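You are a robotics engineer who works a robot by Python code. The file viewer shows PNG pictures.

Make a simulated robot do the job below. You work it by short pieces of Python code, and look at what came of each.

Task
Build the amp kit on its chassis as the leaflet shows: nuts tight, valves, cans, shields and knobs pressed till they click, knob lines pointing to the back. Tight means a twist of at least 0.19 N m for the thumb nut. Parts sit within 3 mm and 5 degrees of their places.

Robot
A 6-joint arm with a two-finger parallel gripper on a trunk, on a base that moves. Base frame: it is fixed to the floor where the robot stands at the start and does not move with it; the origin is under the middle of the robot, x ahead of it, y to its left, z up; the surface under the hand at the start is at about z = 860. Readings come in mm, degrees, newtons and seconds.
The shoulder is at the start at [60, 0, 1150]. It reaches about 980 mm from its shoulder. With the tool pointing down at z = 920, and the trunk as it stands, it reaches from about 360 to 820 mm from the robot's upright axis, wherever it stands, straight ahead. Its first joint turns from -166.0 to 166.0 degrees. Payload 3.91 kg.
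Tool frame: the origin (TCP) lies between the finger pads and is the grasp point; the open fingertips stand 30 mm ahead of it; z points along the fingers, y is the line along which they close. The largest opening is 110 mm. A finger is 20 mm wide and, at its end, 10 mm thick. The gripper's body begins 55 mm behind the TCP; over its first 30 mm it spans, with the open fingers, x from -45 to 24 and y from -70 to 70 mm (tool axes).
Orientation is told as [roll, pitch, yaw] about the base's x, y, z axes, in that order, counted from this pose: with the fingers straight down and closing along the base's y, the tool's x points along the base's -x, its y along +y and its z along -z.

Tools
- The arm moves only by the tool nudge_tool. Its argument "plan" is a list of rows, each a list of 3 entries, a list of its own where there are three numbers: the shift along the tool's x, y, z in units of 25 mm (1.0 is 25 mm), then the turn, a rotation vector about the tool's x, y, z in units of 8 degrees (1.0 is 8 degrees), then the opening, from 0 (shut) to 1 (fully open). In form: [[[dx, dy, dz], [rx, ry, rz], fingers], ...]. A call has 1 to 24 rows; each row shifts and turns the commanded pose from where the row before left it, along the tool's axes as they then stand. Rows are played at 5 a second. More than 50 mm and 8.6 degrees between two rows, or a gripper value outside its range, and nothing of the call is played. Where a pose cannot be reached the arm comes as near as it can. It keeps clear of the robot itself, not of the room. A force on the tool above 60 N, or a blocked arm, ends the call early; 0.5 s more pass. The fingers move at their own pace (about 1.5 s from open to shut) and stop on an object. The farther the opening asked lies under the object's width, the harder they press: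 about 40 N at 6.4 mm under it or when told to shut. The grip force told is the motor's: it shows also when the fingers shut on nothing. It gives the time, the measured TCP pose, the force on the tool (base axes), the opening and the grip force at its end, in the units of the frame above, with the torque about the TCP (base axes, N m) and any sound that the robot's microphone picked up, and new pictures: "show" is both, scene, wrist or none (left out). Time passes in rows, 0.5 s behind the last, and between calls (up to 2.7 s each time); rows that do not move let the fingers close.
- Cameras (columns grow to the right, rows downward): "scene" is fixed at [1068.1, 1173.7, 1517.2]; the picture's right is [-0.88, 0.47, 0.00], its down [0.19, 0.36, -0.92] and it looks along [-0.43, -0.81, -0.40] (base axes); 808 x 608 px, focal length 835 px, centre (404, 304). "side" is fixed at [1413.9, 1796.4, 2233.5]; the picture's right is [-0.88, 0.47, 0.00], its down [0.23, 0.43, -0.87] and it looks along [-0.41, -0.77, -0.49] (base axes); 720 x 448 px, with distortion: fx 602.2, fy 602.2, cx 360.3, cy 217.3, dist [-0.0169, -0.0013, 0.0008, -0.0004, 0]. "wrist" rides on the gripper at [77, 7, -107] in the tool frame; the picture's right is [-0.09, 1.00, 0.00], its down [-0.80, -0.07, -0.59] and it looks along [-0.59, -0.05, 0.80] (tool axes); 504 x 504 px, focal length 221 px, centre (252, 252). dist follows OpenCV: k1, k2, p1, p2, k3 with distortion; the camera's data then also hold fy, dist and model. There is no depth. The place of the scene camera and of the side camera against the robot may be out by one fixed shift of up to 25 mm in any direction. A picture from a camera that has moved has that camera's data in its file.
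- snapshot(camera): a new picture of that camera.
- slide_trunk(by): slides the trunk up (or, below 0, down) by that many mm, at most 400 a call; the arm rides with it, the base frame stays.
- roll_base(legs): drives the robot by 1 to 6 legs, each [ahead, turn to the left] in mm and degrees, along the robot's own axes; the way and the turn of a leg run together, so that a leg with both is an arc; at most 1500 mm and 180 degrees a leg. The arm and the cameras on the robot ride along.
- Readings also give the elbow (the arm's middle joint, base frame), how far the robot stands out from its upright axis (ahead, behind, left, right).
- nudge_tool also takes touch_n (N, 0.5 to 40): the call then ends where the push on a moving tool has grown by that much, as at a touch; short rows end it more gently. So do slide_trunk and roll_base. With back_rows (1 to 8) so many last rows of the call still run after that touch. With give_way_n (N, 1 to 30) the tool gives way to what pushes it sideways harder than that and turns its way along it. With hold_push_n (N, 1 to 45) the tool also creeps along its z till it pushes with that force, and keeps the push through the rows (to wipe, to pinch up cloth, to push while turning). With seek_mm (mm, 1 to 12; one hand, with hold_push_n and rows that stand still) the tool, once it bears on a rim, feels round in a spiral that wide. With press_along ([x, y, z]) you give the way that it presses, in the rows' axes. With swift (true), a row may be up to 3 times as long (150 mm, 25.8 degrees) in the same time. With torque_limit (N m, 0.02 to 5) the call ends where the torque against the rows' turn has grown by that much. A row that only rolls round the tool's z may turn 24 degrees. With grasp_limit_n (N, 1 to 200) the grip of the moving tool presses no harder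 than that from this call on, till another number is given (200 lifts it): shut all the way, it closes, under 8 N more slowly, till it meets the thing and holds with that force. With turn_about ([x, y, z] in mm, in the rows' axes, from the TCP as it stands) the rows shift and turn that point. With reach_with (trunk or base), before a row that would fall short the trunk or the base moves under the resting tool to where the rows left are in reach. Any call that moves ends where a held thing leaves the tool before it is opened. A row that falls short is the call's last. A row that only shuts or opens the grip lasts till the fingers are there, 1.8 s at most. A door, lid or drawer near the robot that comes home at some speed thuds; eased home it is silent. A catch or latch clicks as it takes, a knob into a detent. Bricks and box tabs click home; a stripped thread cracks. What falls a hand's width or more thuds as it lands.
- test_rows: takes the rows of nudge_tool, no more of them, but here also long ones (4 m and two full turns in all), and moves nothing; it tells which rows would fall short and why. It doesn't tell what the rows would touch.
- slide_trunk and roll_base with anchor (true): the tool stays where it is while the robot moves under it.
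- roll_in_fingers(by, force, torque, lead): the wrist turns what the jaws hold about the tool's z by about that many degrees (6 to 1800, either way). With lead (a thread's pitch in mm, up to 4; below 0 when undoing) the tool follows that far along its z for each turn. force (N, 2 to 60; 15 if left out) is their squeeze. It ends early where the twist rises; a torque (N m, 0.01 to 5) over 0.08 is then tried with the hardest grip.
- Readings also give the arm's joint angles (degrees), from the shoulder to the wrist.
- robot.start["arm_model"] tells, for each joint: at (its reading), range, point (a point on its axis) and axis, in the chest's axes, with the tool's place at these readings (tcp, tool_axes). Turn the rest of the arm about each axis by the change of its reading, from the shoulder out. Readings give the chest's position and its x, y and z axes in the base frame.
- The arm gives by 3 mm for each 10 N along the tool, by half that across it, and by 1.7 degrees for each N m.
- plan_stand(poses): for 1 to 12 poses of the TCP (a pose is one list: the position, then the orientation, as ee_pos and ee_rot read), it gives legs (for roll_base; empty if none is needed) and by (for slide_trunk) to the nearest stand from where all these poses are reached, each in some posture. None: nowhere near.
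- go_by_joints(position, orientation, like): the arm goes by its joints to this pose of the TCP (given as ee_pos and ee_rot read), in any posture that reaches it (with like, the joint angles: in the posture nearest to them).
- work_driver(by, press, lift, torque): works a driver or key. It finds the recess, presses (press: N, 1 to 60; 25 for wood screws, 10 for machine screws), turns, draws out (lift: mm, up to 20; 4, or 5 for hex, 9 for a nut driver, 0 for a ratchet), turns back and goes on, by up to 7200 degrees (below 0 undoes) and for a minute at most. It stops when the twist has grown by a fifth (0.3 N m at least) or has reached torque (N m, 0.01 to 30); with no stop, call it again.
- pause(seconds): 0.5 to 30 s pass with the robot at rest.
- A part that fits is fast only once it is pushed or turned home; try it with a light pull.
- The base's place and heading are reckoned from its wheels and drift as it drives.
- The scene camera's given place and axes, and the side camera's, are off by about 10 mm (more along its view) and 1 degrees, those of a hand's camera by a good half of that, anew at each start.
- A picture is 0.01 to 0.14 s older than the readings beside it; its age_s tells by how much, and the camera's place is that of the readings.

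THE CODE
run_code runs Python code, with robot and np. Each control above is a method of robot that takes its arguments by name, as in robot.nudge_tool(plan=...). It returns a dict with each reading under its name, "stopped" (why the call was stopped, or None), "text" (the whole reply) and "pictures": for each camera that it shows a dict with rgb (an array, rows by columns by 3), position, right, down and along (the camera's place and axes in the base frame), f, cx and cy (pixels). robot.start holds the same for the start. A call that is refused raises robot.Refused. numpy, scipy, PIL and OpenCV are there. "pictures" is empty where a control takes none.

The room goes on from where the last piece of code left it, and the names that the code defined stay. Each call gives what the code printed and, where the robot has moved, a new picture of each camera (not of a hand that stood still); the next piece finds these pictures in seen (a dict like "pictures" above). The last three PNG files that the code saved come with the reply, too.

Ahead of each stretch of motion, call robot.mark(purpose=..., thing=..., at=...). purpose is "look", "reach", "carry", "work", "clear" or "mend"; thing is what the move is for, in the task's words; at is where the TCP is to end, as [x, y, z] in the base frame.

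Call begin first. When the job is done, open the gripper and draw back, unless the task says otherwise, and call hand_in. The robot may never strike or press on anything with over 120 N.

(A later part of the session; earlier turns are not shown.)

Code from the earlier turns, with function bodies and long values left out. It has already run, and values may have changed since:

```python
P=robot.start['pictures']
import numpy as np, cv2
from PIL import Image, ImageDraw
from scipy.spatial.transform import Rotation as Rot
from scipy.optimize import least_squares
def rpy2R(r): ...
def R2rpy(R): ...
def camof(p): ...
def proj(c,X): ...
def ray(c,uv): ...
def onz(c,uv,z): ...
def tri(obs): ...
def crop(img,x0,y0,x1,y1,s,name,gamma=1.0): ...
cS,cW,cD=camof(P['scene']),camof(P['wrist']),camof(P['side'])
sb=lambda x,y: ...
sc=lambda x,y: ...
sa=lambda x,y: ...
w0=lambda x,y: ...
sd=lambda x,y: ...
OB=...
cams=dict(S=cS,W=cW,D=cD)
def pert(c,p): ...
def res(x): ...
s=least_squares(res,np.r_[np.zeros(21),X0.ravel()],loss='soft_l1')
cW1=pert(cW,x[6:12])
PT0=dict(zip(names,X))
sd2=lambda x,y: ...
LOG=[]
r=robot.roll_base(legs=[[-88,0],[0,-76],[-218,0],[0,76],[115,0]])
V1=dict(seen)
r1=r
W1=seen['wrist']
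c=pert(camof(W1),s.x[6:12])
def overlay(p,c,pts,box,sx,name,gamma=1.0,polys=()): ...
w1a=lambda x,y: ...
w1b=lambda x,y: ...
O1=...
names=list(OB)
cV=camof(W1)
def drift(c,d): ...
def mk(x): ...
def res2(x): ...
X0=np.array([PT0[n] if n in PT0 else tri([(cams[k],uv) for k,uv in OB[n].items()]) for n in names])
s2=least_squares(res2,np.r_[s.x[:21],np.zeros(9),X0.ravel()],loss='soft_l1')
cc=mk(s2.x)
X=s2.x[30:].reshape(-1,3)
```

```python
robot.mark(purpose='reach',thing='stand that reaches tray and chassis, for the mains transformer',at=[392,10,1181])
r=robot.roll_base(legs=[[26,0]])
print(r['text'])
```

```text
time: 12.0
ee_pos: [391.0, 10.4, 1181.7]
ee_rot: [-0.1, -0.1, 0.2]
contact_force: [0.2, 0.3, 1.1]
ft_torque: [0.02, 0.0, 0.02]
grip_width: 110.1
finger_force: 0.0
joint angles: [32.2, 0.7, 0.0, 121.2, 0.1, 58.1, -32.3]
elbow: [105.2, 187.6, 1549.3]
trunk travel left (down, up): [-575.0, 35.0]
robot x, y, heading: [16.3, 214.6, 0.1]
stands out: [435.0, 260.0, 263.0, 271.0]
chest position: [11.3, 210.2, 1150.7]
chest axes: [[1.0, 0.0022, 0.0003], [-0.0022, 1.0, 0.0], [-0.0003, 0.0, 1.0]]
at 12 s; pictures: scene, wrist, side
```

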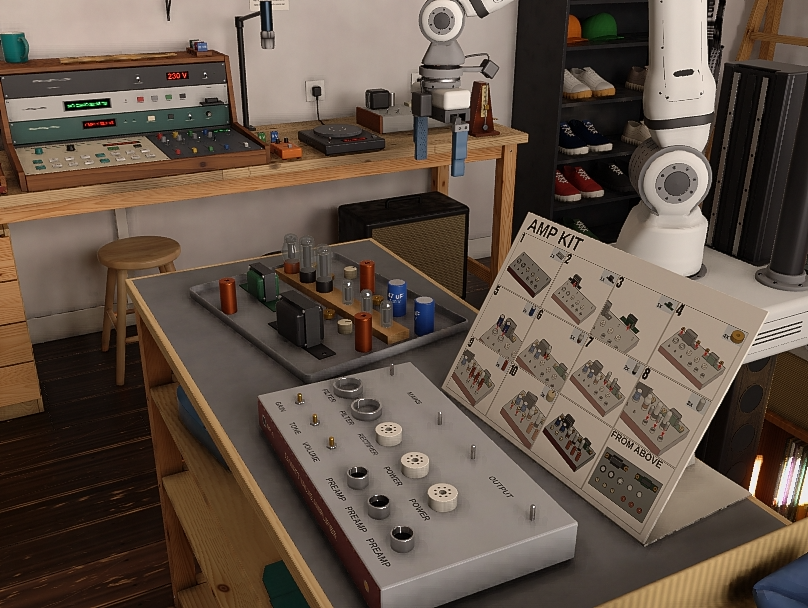

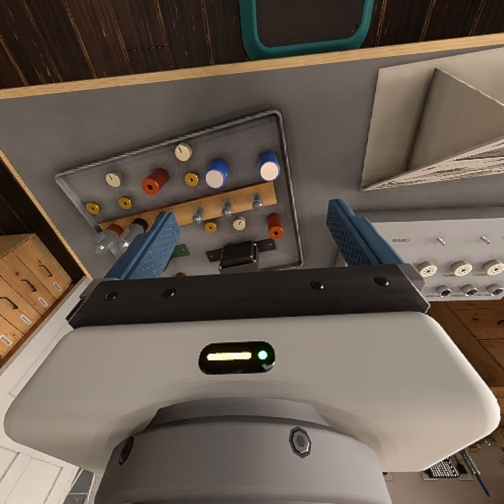

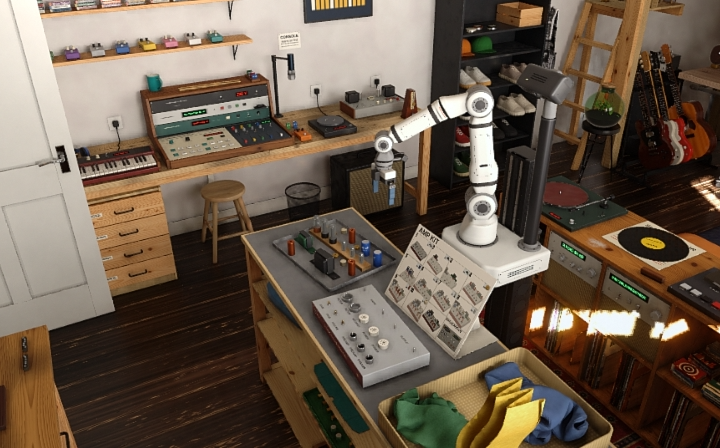

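```python
V2=dict(seen); r2=r
sn=[robot.snapshot(camera='wrist') for i in range(4)]
print(sn[0].keys()); print(sn[0]['text'])
for q in sn: p=q['pictures']['wrist']; print(p['position'],p['right'].tolist(),p['along'].tolist(),p['age_s'])
a=np.array([q['pictures']['wrist']['rgb'] for q in sn],float); print('noise',a.std(0).mean())
print(V2['wrist']['position'], V2['wrist']['right'].tolist(), V1['wrist']['right'].tolist(),V1['wrist']['along'].tolist())
for rr,p in ((robot.start,P['wrist']),(r1,V1['wrist']),(r2,V2['wrist'])):
    R=rpy2R(rr['ee_rot']); c=camof(p); print(R.T@(c['C']-rr['ee_pos']), (c['A']@R).round(4).tolist())
crop(V2['wrist']['rgb'],170,170,310,280,10,'a.png',0.6)
crop(V2['scene']['rgb'],230,250,350,370,12,'b.png',0.6)
```

```text
dict_keys(['stopped', 'text', 'taken', 'pictures'])
taken
[ 313.8   15.8 1288.1] [0.0842, 0.9965, 0.001] [0.5941, -0.0494, -0.8029] 0.034
[ 313.8   15.8 1288.1] [0.0842, 0.9965, 0.001] [0.5941, -0.0494, -0.8029] 0.034
[ 313.8   15.8 1288.1] [0.0842, 0.9965, 0.001] [0.5941, -0.0494, -0.8029] 0.034
[ 313.8   15.8 1288.1] [0.0842, 0.9965, 0.001] [0.5941, -0.0494, -0.8029] 0.034
noise 2.1301303482961513
[ 313.8   15.8 1288.1] [0.0842, 0.9965, 0.001] [0.0843, 0.9965, 0.0002] [0.5935, -0.05, -0.8033]
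[  77.59    4.42 -107.19] [[-0.0905, 0.9959, 0.002], [-0.8005, -0.0716, -0.5951], [-0.5925, -0.0554, 0.8037]]
[  78.4     4.99 -106.65] [[-0.0877, 0.9961, -0.0018], [-0.8013, -0.0716, -0.594], [-0.5919, -0.0507, 0.8044]]
[  76.99    5.48 -106.54] [[-0.0877, 0.9961, -0.0026], [-0.8008, -0.0721, -0.5946], [-0.5925, -0.0501, 0.804]]
at 12 s; pictures: a.png, b.png
```

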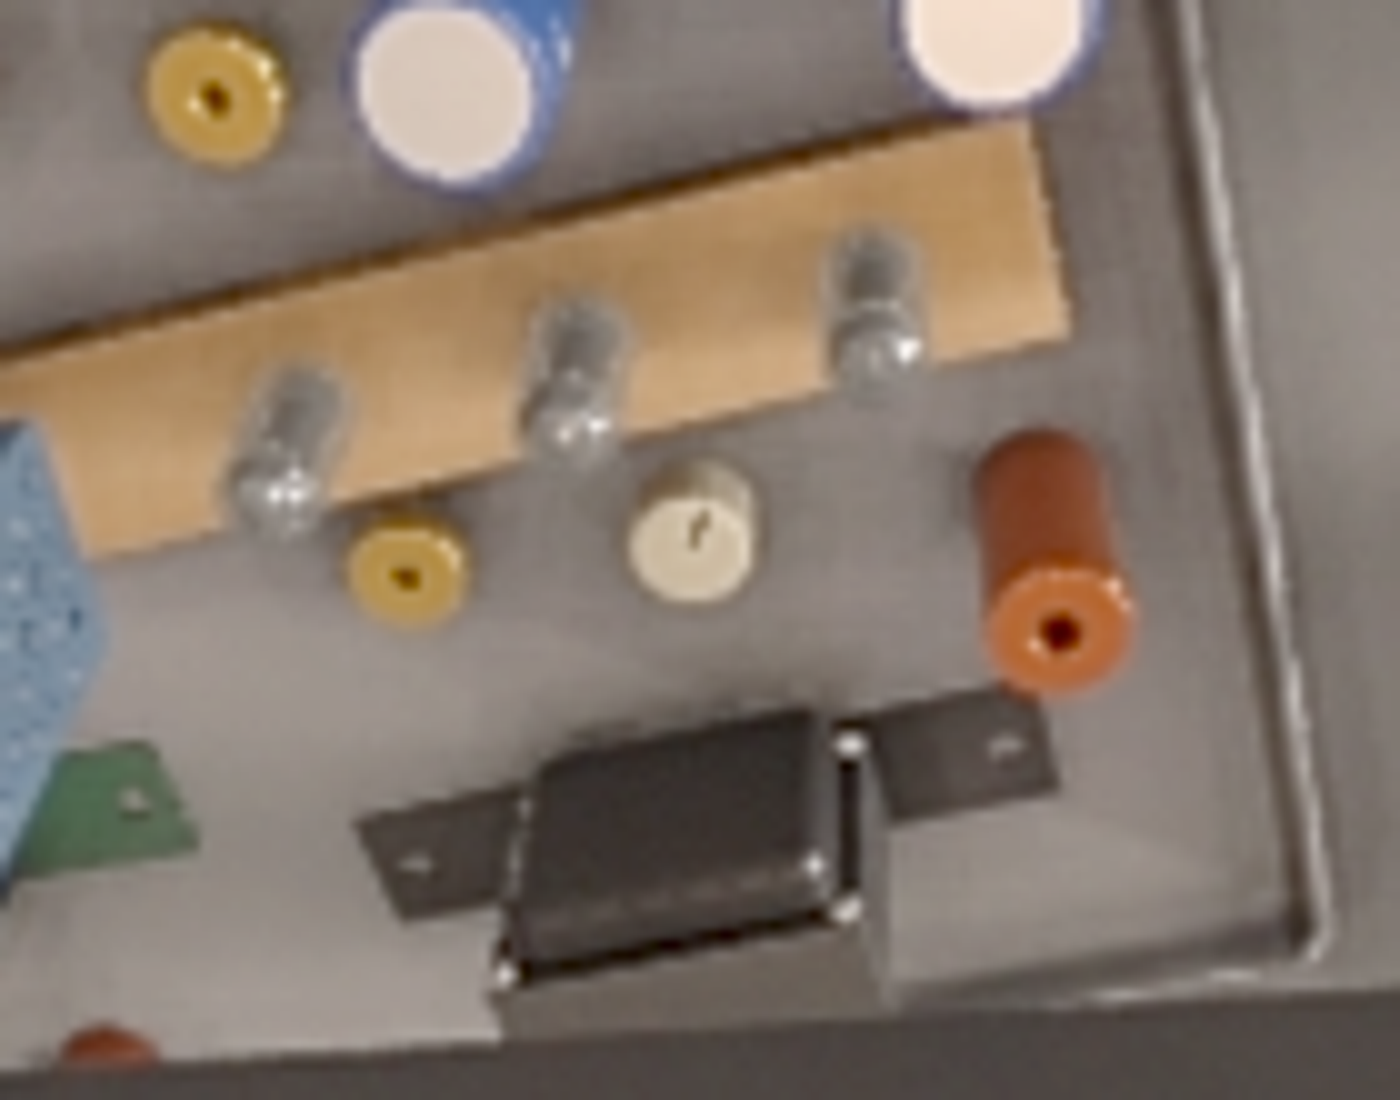

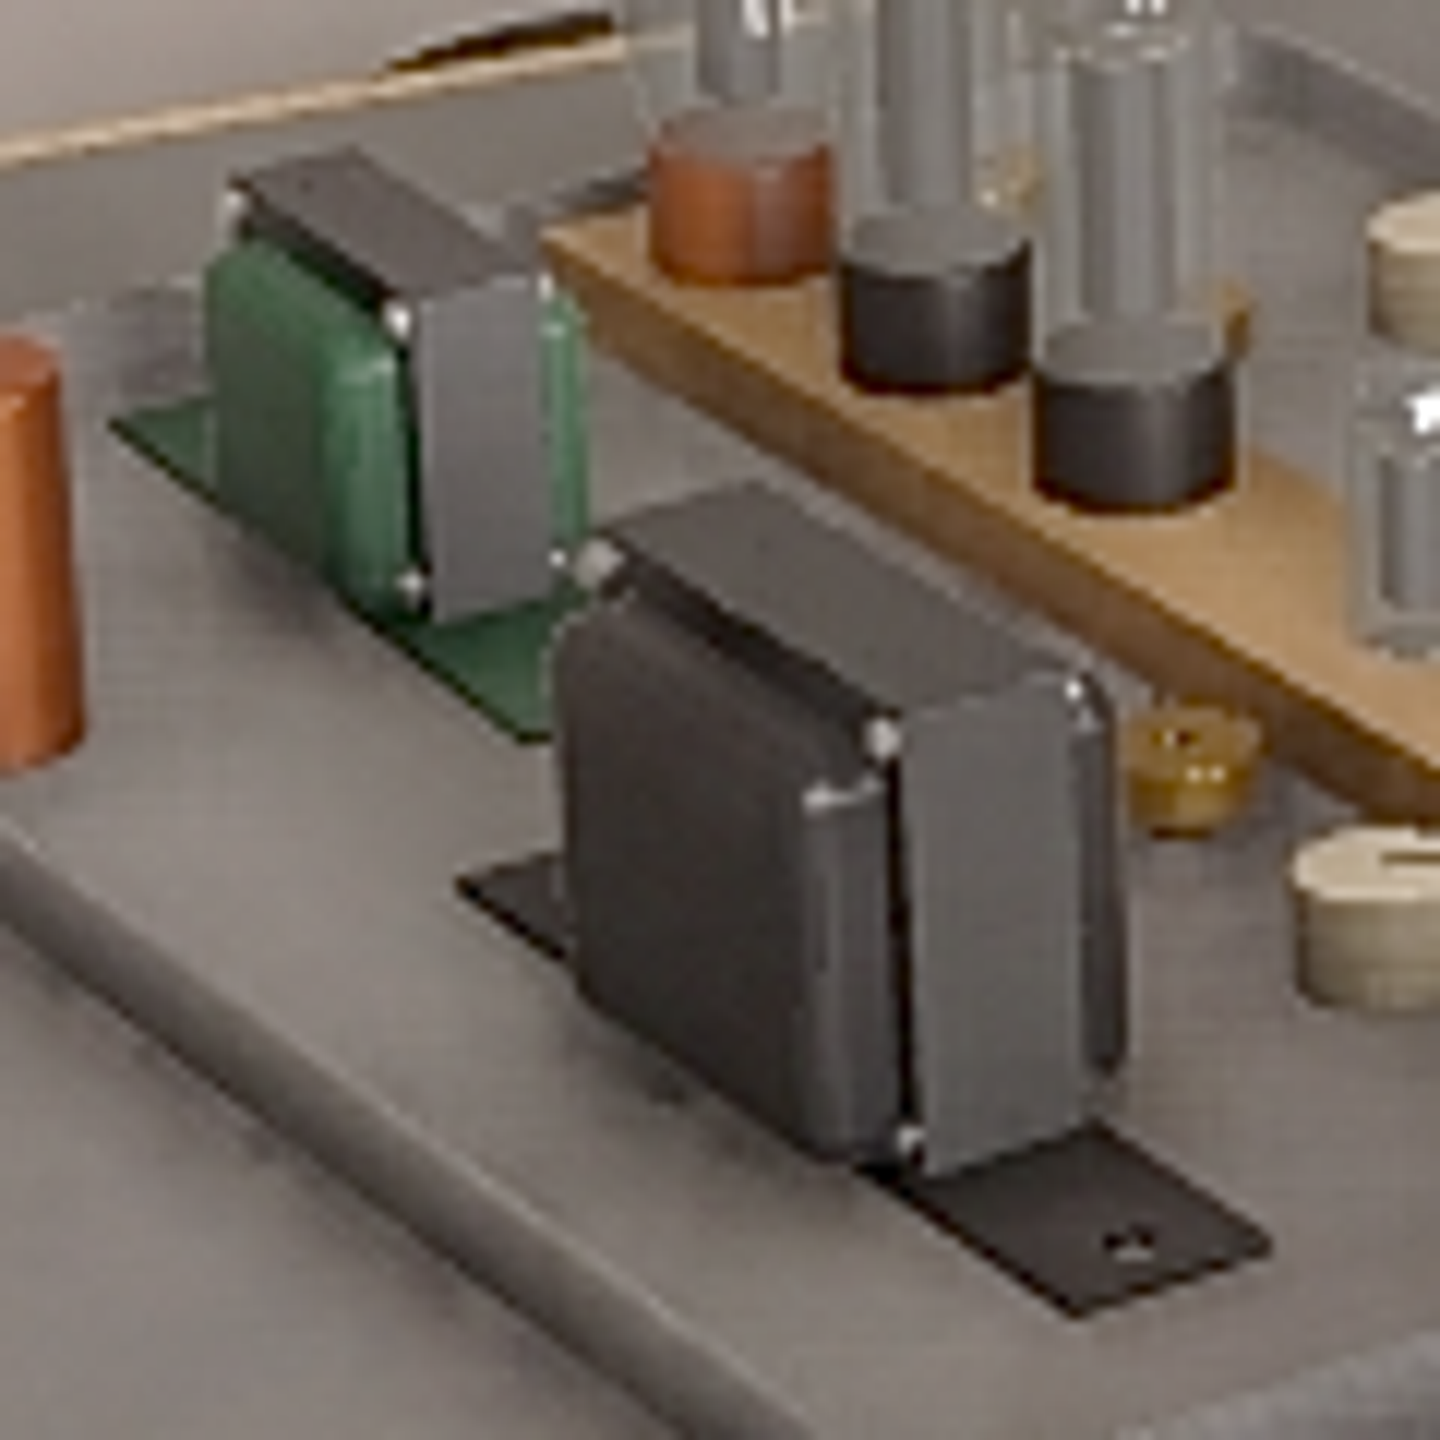

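```python
cS2=cc['S']; se=lambda x,y:(230+x/12,250+y/12)
def vert(c,uv,xy):
    d=ray(c,uv); t=np.dot(np.array(xy)-c['C'][:2],d[:2])/np.dot(d[:2],d[:2]); return c['C']+t*d
a=onz(cS2,se(925,1175),865); b=onz(cS2,se(1095,1118),865); print(a,b,np.linalg.norm(a-b)); t=vert(cS2,se(897,722),a[:2]); print(t)
top=np.array([onz(cS2,se(*u),t[2]) for u in [(897,722),(1075,665),(750,480),(585,535)]]); print(top,top.mean(0),np.linalg.norm(top[0]-top[3]))
print([onz(cS2,se(*u),865) for u in [(1075,1308),(1272,1238),(455,880),(1130,1238)]])
a=onz(cS2,se(432,626),865); t=vert(cS2,se(413,303),a[:2]); print(a,t)
top=np.array([onz(cS2,se(*u),t[2]) for u in [(413,303),(545,272),(350,150),(228,180)]]); print(top,top.mean(0),np.linalg.norm(top[0]-top[3]),np.linalg.norm(top[0]-top[1]))
def avgsnap(cam='wrist',n=6):
    sn=[robot.snapshot(camera=cam)['pictures'][cam] for i in range(n)]
    p=dict(sn[-1]); p['f32']=np.mean([q['rgb'] for q in sn],0).astype(np.float32); p['rgb']=p['f32'].round().astype(np.uint8); return p
WA=avgsnap()
cT=dict(C=np.array([77.7,5.0,-106.8]),A=np.array([[-0.0886,0.9961,-0.0008],[-0.8009,-0.0718,-0.5946],[-0.5923,-0.0521,0.8040]]),f=221.,cx=252.,cy=252.,dist=None)
def fing(w):
    o=[]
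    for sgn in (1,-1):
        o.append(np.array([[10,sgn*w/2,-55],[10,sgn*w/2,30],[-10,sgn*w/2,30],[-10,sgn*w/2,-55]]))
        o.append(np.array([[10,sgn*w/2,30],[10,sgn*(w/2+10),30],[10,sgn*(w/2+10),0]]))
    return o
overlay(WA,cT,{},(95,195,205,295),12,'a.png',0.6,fing(110.1))
overlay(WA,cT,{},(310,185,420,285),12,'b.png',0.6,fing(110.1))
crop(V2['scene']['rgb'],400,0,520,190,8,'c.png',0.7)
```

```text
[619.77  -4.68 865.  ] [591.84 -10.23 865.  ] 28.479169162880627
[620.75  -5.05 934.22]
[[620.75  -5.05 934.22]
 [591.74 -11.68 934.22]
 [607.76 -93.79 934.22]
 [635.89 -85.62 934.22]] [614.03 -49.03 934.22] 81.97625840358728
[array([616.77,  41.76, 865.  ]), array([584.66,  35.03, 865.  ]), array([ 645.06, -126.31,  865.  ]), array([601.99,  26.07, 865.  ])]
[ 616.59 -216.69  865.  ] [ 616.28 -216.59  919.38]
[[ 616.28 -216.59  919.38]
 [ 593.74 -219.56  919.38]
 [ 603.18 -283.74  919.38]
 [ 624.78 -279.86  919.38]] [ 609.5  -249.94  919.38] 63.83655172462308 22.73875725305545
at 12 s; pictures: a.png, b.png, c.png
```

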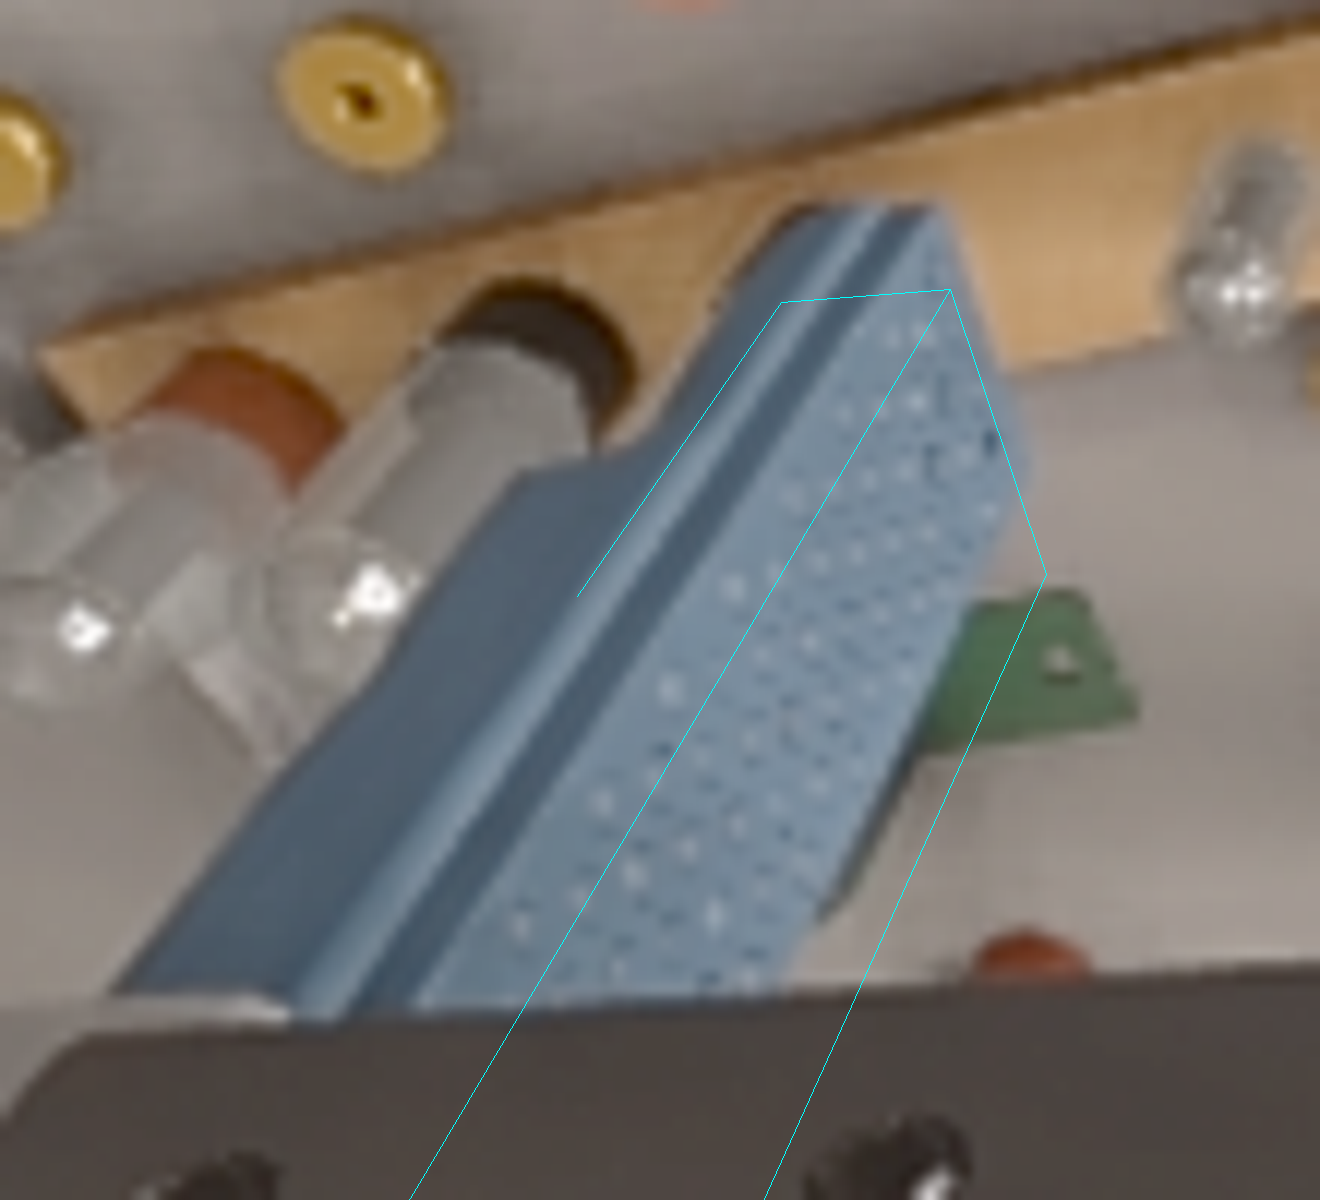

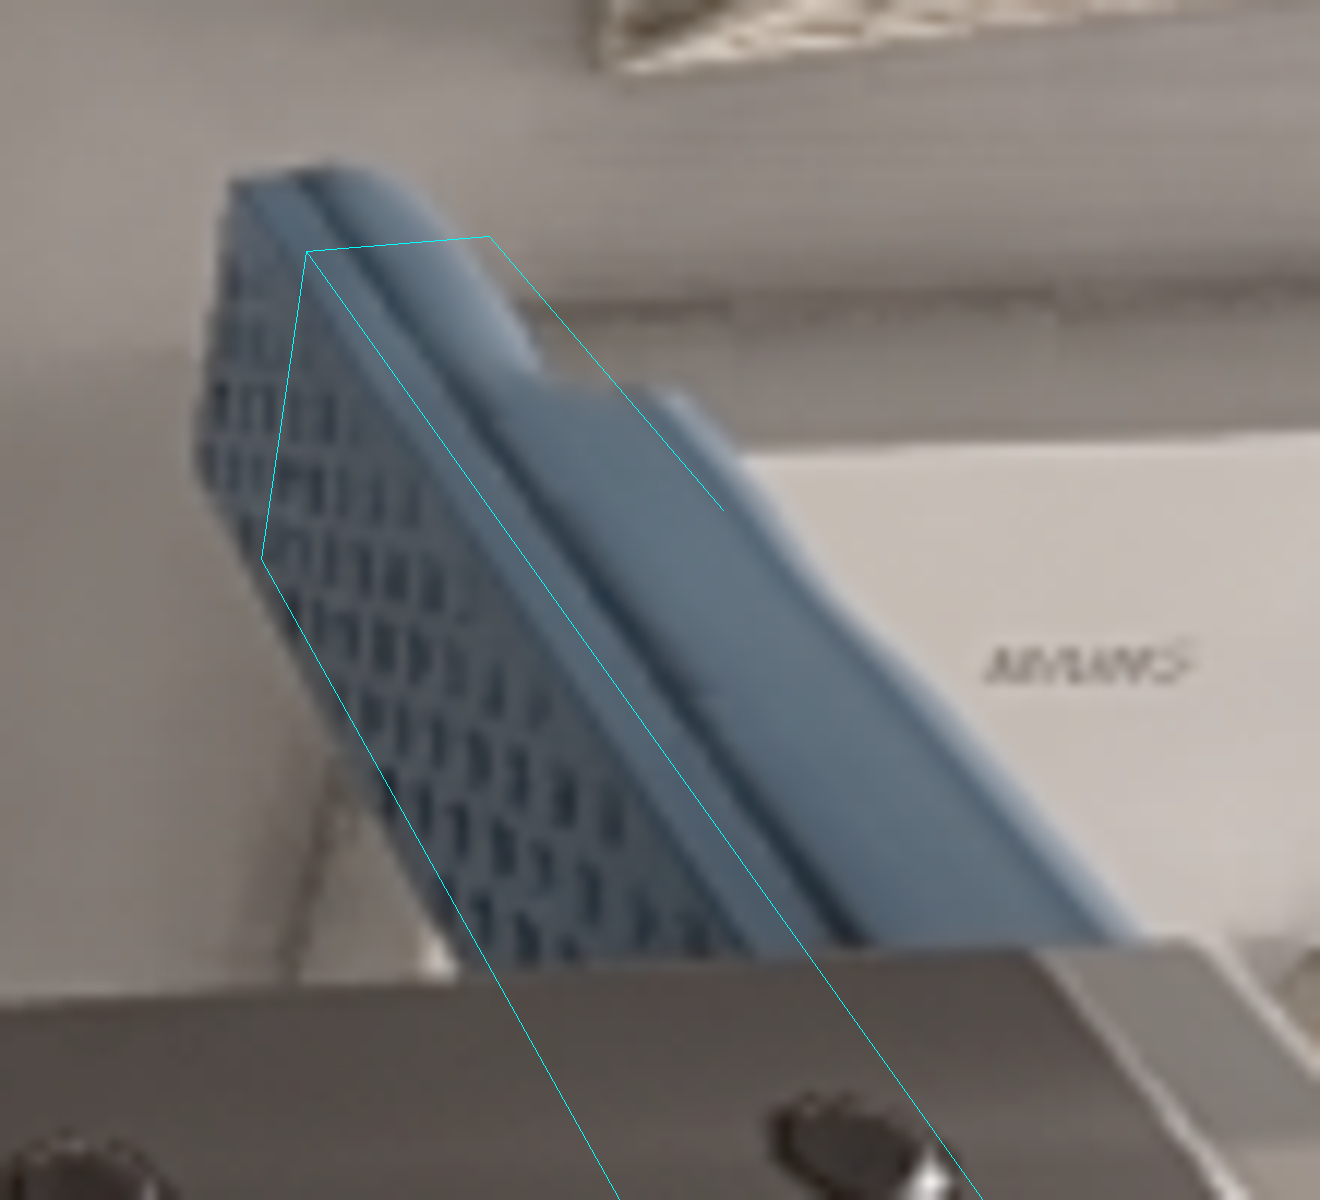

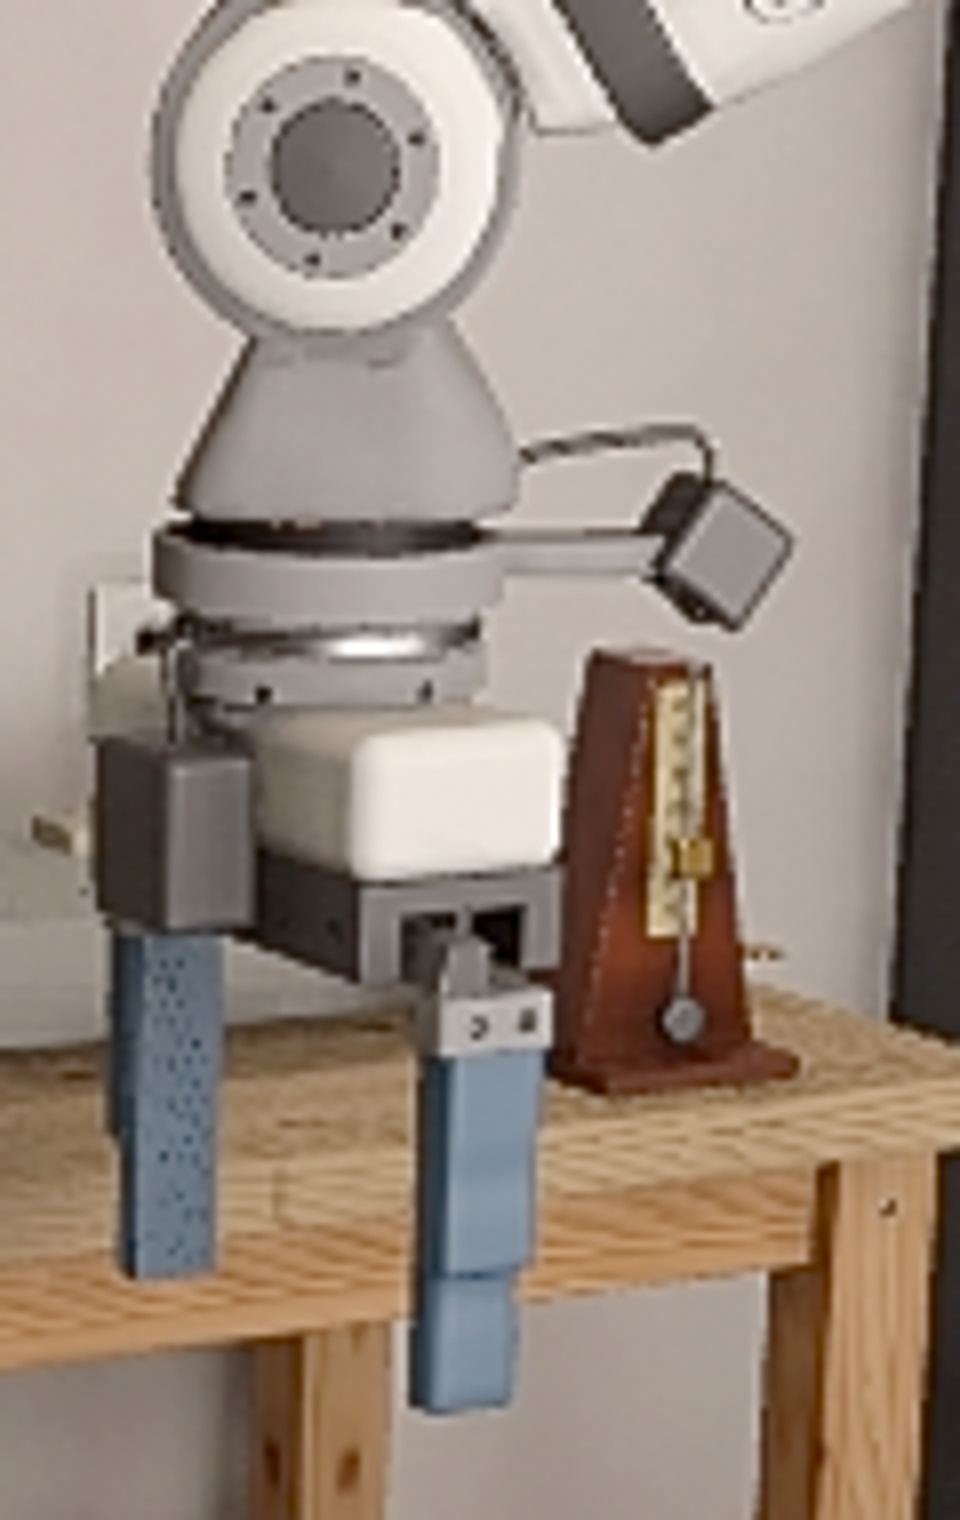

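```python
lib2=r'''
def yawR(y): return rpy2R([0,0,y])
def dense(wps,blend):
    wps=[np.array(w,float) for w in wps]
    wps=[w for i,w in enumerate(wps) if i==0 or np.linalg.norm(w-wps[i-1])>1e-6]
    if len(wps)==1: return np.array([wps[0],wps[0]+1e-6])
    out=[wps[0]]
    for i in range(1,len(wps)-1):
        a,b,c=wps[i-1],wps[i],wps[i+1]; la,lc=np.linalg.norm(a-b),np.linalg.norm(c-b)
        bl=blend[i-1] if hasattr(blend,'__len__') else blend
        p=b+(a-b)/la*min(bl,la*(0.95 if i==1 else .5)); q=b+(c-b)/lc*min(bl,lc*(0.95 if i==len(wps)-2 else .5))
        for t in np.linspace(0,1,16): out.append((1-t)**2*p+2*t*(1-t)*b+t*t*q)
    out.append(wps[-1]); return np.array(out)
def profile(L,v,a,nmin=1):
    for n in range(max(1,nmin),200):
        i=np.arange(n); st=np.minimum(np.minimum(a*(i+.6),a*(n-i-.4)),v)
        if st.sum()>=L: return np.cumsum(st)/st.sum()
def poses_of(wps,Rend,op,v=42,a=11,blend=45,rot=(0,1),opat=0,op0=None):
    D=dense([ST['p']]+list(wps),blend); sl=np.r_[0,np.cumsum(np.linalg.norm(np.diff(D,axis=0),axis=1))]; L=sl[-1]
    rv=Rot.from_matrix(ST['R'].T@Rend).as_rotvec(); n=1
    while True:
        u=profile(L,v,a,n); w=np.clip((u-rot[0])/(rot[1]-rot[0]),0,1)
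        if np.degrees(np.linalg.norm(rv))*np.diff(np.r_[0,w]).max()<8.4: break
        n=len(u)+1
    op0=ST['op'] if op0 is None else op0
    return [(np.array([np.interp(t*L,sl,D[:,k]) for k in range(3)]),ST['R']@Rot.from_rotvec(rv*ww).as_matrix(),op if t>=opat else op0) for t,ww in zip(u,w)]
def rows_of(poses):
    p,R=ST['p'],ST['R']; rows=[]
    for q,Q,o in poses:
        rows.append([(R.T@(q-p)/25).tolist(),(np.degrees(Rot.from_matrix(R.T@Q).as_rotvec())/8).tolist(),float(o)]); p,R=q,Q
    return rows
def brief(r):
    print('t',r['time'],'pos',r['ee_pos'],'rot',r['ee_rot'],'F',r['contact_force'],'T',r['ft_torque'],'w',r['grip_width'],'ff',r['finger_force'],'stop',r['stopped'])
    known=('time','ee_pos','ee_rot','contact_force','ft_torque','grip_width','finger_force','joint angles','elbow','trunk travel','robot x','stands out','chest ')
    for l in r['text'].split('\n'):
        if not l.startswith(known): print('   >',l)
def resync(r):
    ST['p']=np.array(r['ee_pos'],float); ST['R']=rpy2R(r['ee_rot'])
def play(poses,sync=False,quiet=False,**kw):
    for i in range(0,len(poses),24):
        ch=poses[i:i+24]; r=robot.nudge_tool(plan=rows_of(ch),**kw); ST['op']=ch[-1][2]; ST['r']=r
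        LOG.append(dict(cmd=ch[-1][0].copy(),R=ch[-1][1].copy(),r={k:v for k,v in r.items() if k!='pictures'},kw=kw))
        if r['stopped'] or sync: resync(r)
        else: ST['p'],ST['R']=ch[-1][0].copy(),ch[-1][1].copy()
        if not quiet:
            brief(r); print('   cmd',ch[-1][0],'meas-cmd',np.array(r['ee_pos'])-ch[-1][0],'drot',np.array(r['ee_rot'])-R2rpy(ch[-1][1]),'J',r['joint angles'],'chest z',r['chest position'][2])
        if r['stopped']: break
    return r
def go(wps,yaw=None,op=None,hold=0,v=42,a=11,blend=45,rot=(0,1),opat=0,R=None,**kw):
    Rend=R if R is not None else (ST['R'] if yaw is None else yawR(yaw))
    ps=poses_of(wps,Rend,ST['op'] if op is None else op,v,a,blend,rot,opat)
    ps+= [ps[-1]]*hold
    return play(ps,**kw)
def still(n,op=None,**kw):
    return play([(ST['p'],ST['R'],ST['op'] if op is None else op)]*n,**kw)
VIEWS={}
def keep(name):
    p=avgsnap('wrist',5); r=ST['r']
    VIEWS[name]=dict(p=p,rgb=p['rgb'],ee=np.array(r['ee_pos']),rot=np.array(r['ee_rot']),cmd=ST['p'].copy(),cR=ST['R'].copy(),w=r['grip_width'],J=r['joint angles'],chest=r['chest position'])
    return VIEWS[name]
'''
open('lib2.py','w').write(lib2); exec(lib2)
ST=dict(p=np.array([391.3,10.3,1181.5]),R=rpy2R([-0.03,-0.03,0.15]),op=1.0,r=r2)
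keep('v2')
robot.mark(purpose='reach',thing='mains transformer',at=[624.5,-42.5,925])
r=go([[624.5,-42.5,1075],[624.5,-42.5,1000]],yaw=9.5,op=0.96,blend=70,rot=(0,.85))
v=keep('m0')
crop(v['rgb'],0,0,504,330,3,'a.png',0.7)
```

```text
t 14.9 pos [623.9, -40.8, 1000.2] rot [-0.3, -0.1, 9.5] F [-1.3, 0.0, 0.3] T [0.0, -0.02, 0.02] w 106.2 ff 0.0 stop None
   > joints allow a turn about the tool's z of: [200.0, -130.0]
   cmd [ 624.5  -42.5 1000. ] meas-cmd [-0.6  1.7  0.2] drot [-0.3 -0.1 -0. ] J [24.6, 43.0, 0.0, 87.4, -0.1, 49.3, -33.9] chest z 1150.8
at 15 s; pictures: scene, wrist, side, a.png
```

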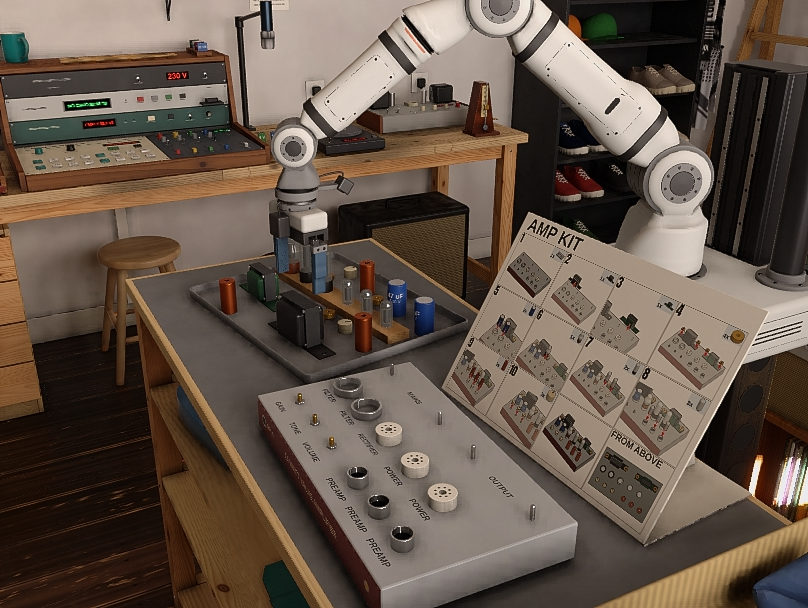

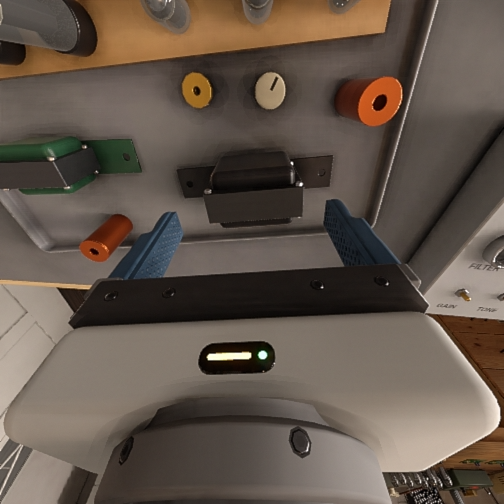

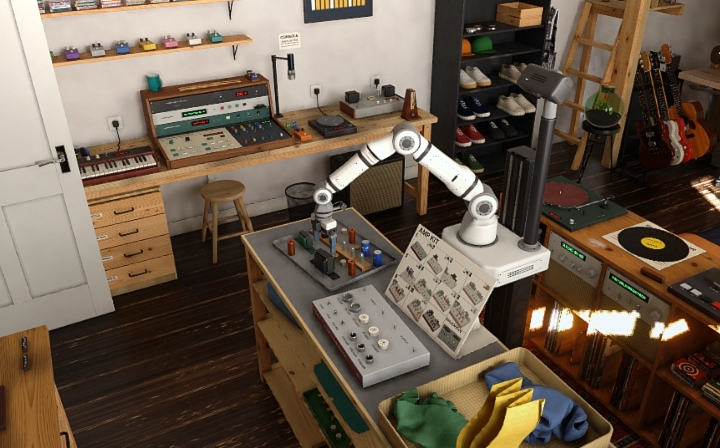

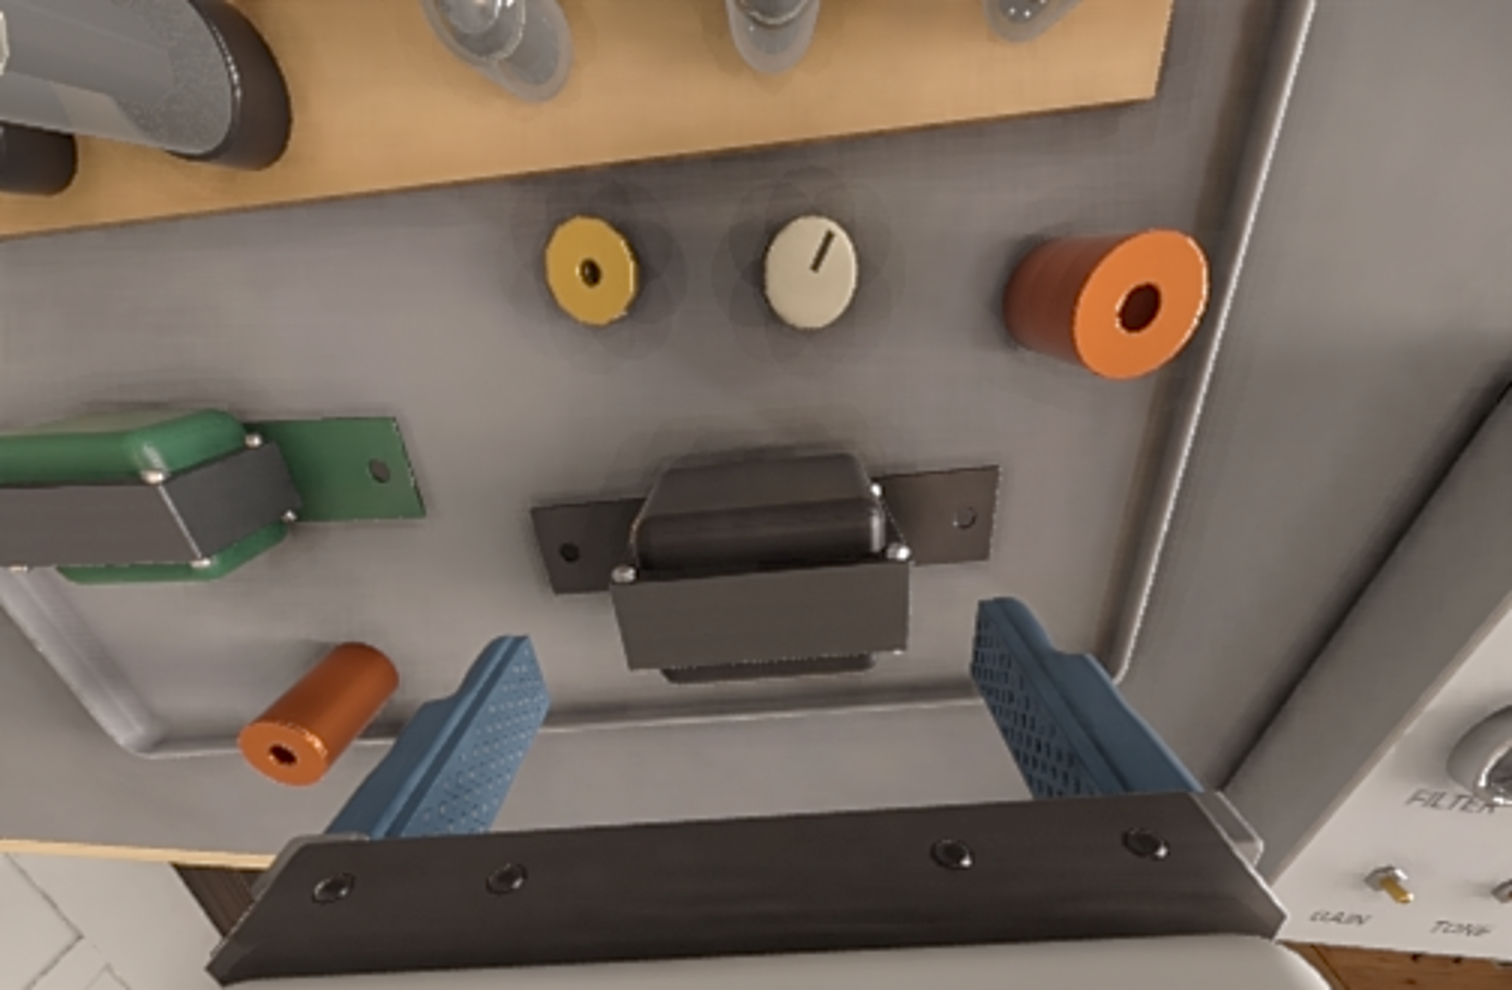

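```python
v=VIEWS['m0']
crop(v['rgb'],160,140,260,250,13,'a.png',0.55)
crop(v['rgb'],260,140,360,250,13,'b.png',0.55)
crop(seen['scene']['rgb'],250,190,360,310,11,'c.png',0.7)
VIEWS['m0']['scene']=seen['scene']['rgb']
```

```text
at 15 s; pictures: a.png, b.png, c.png
```

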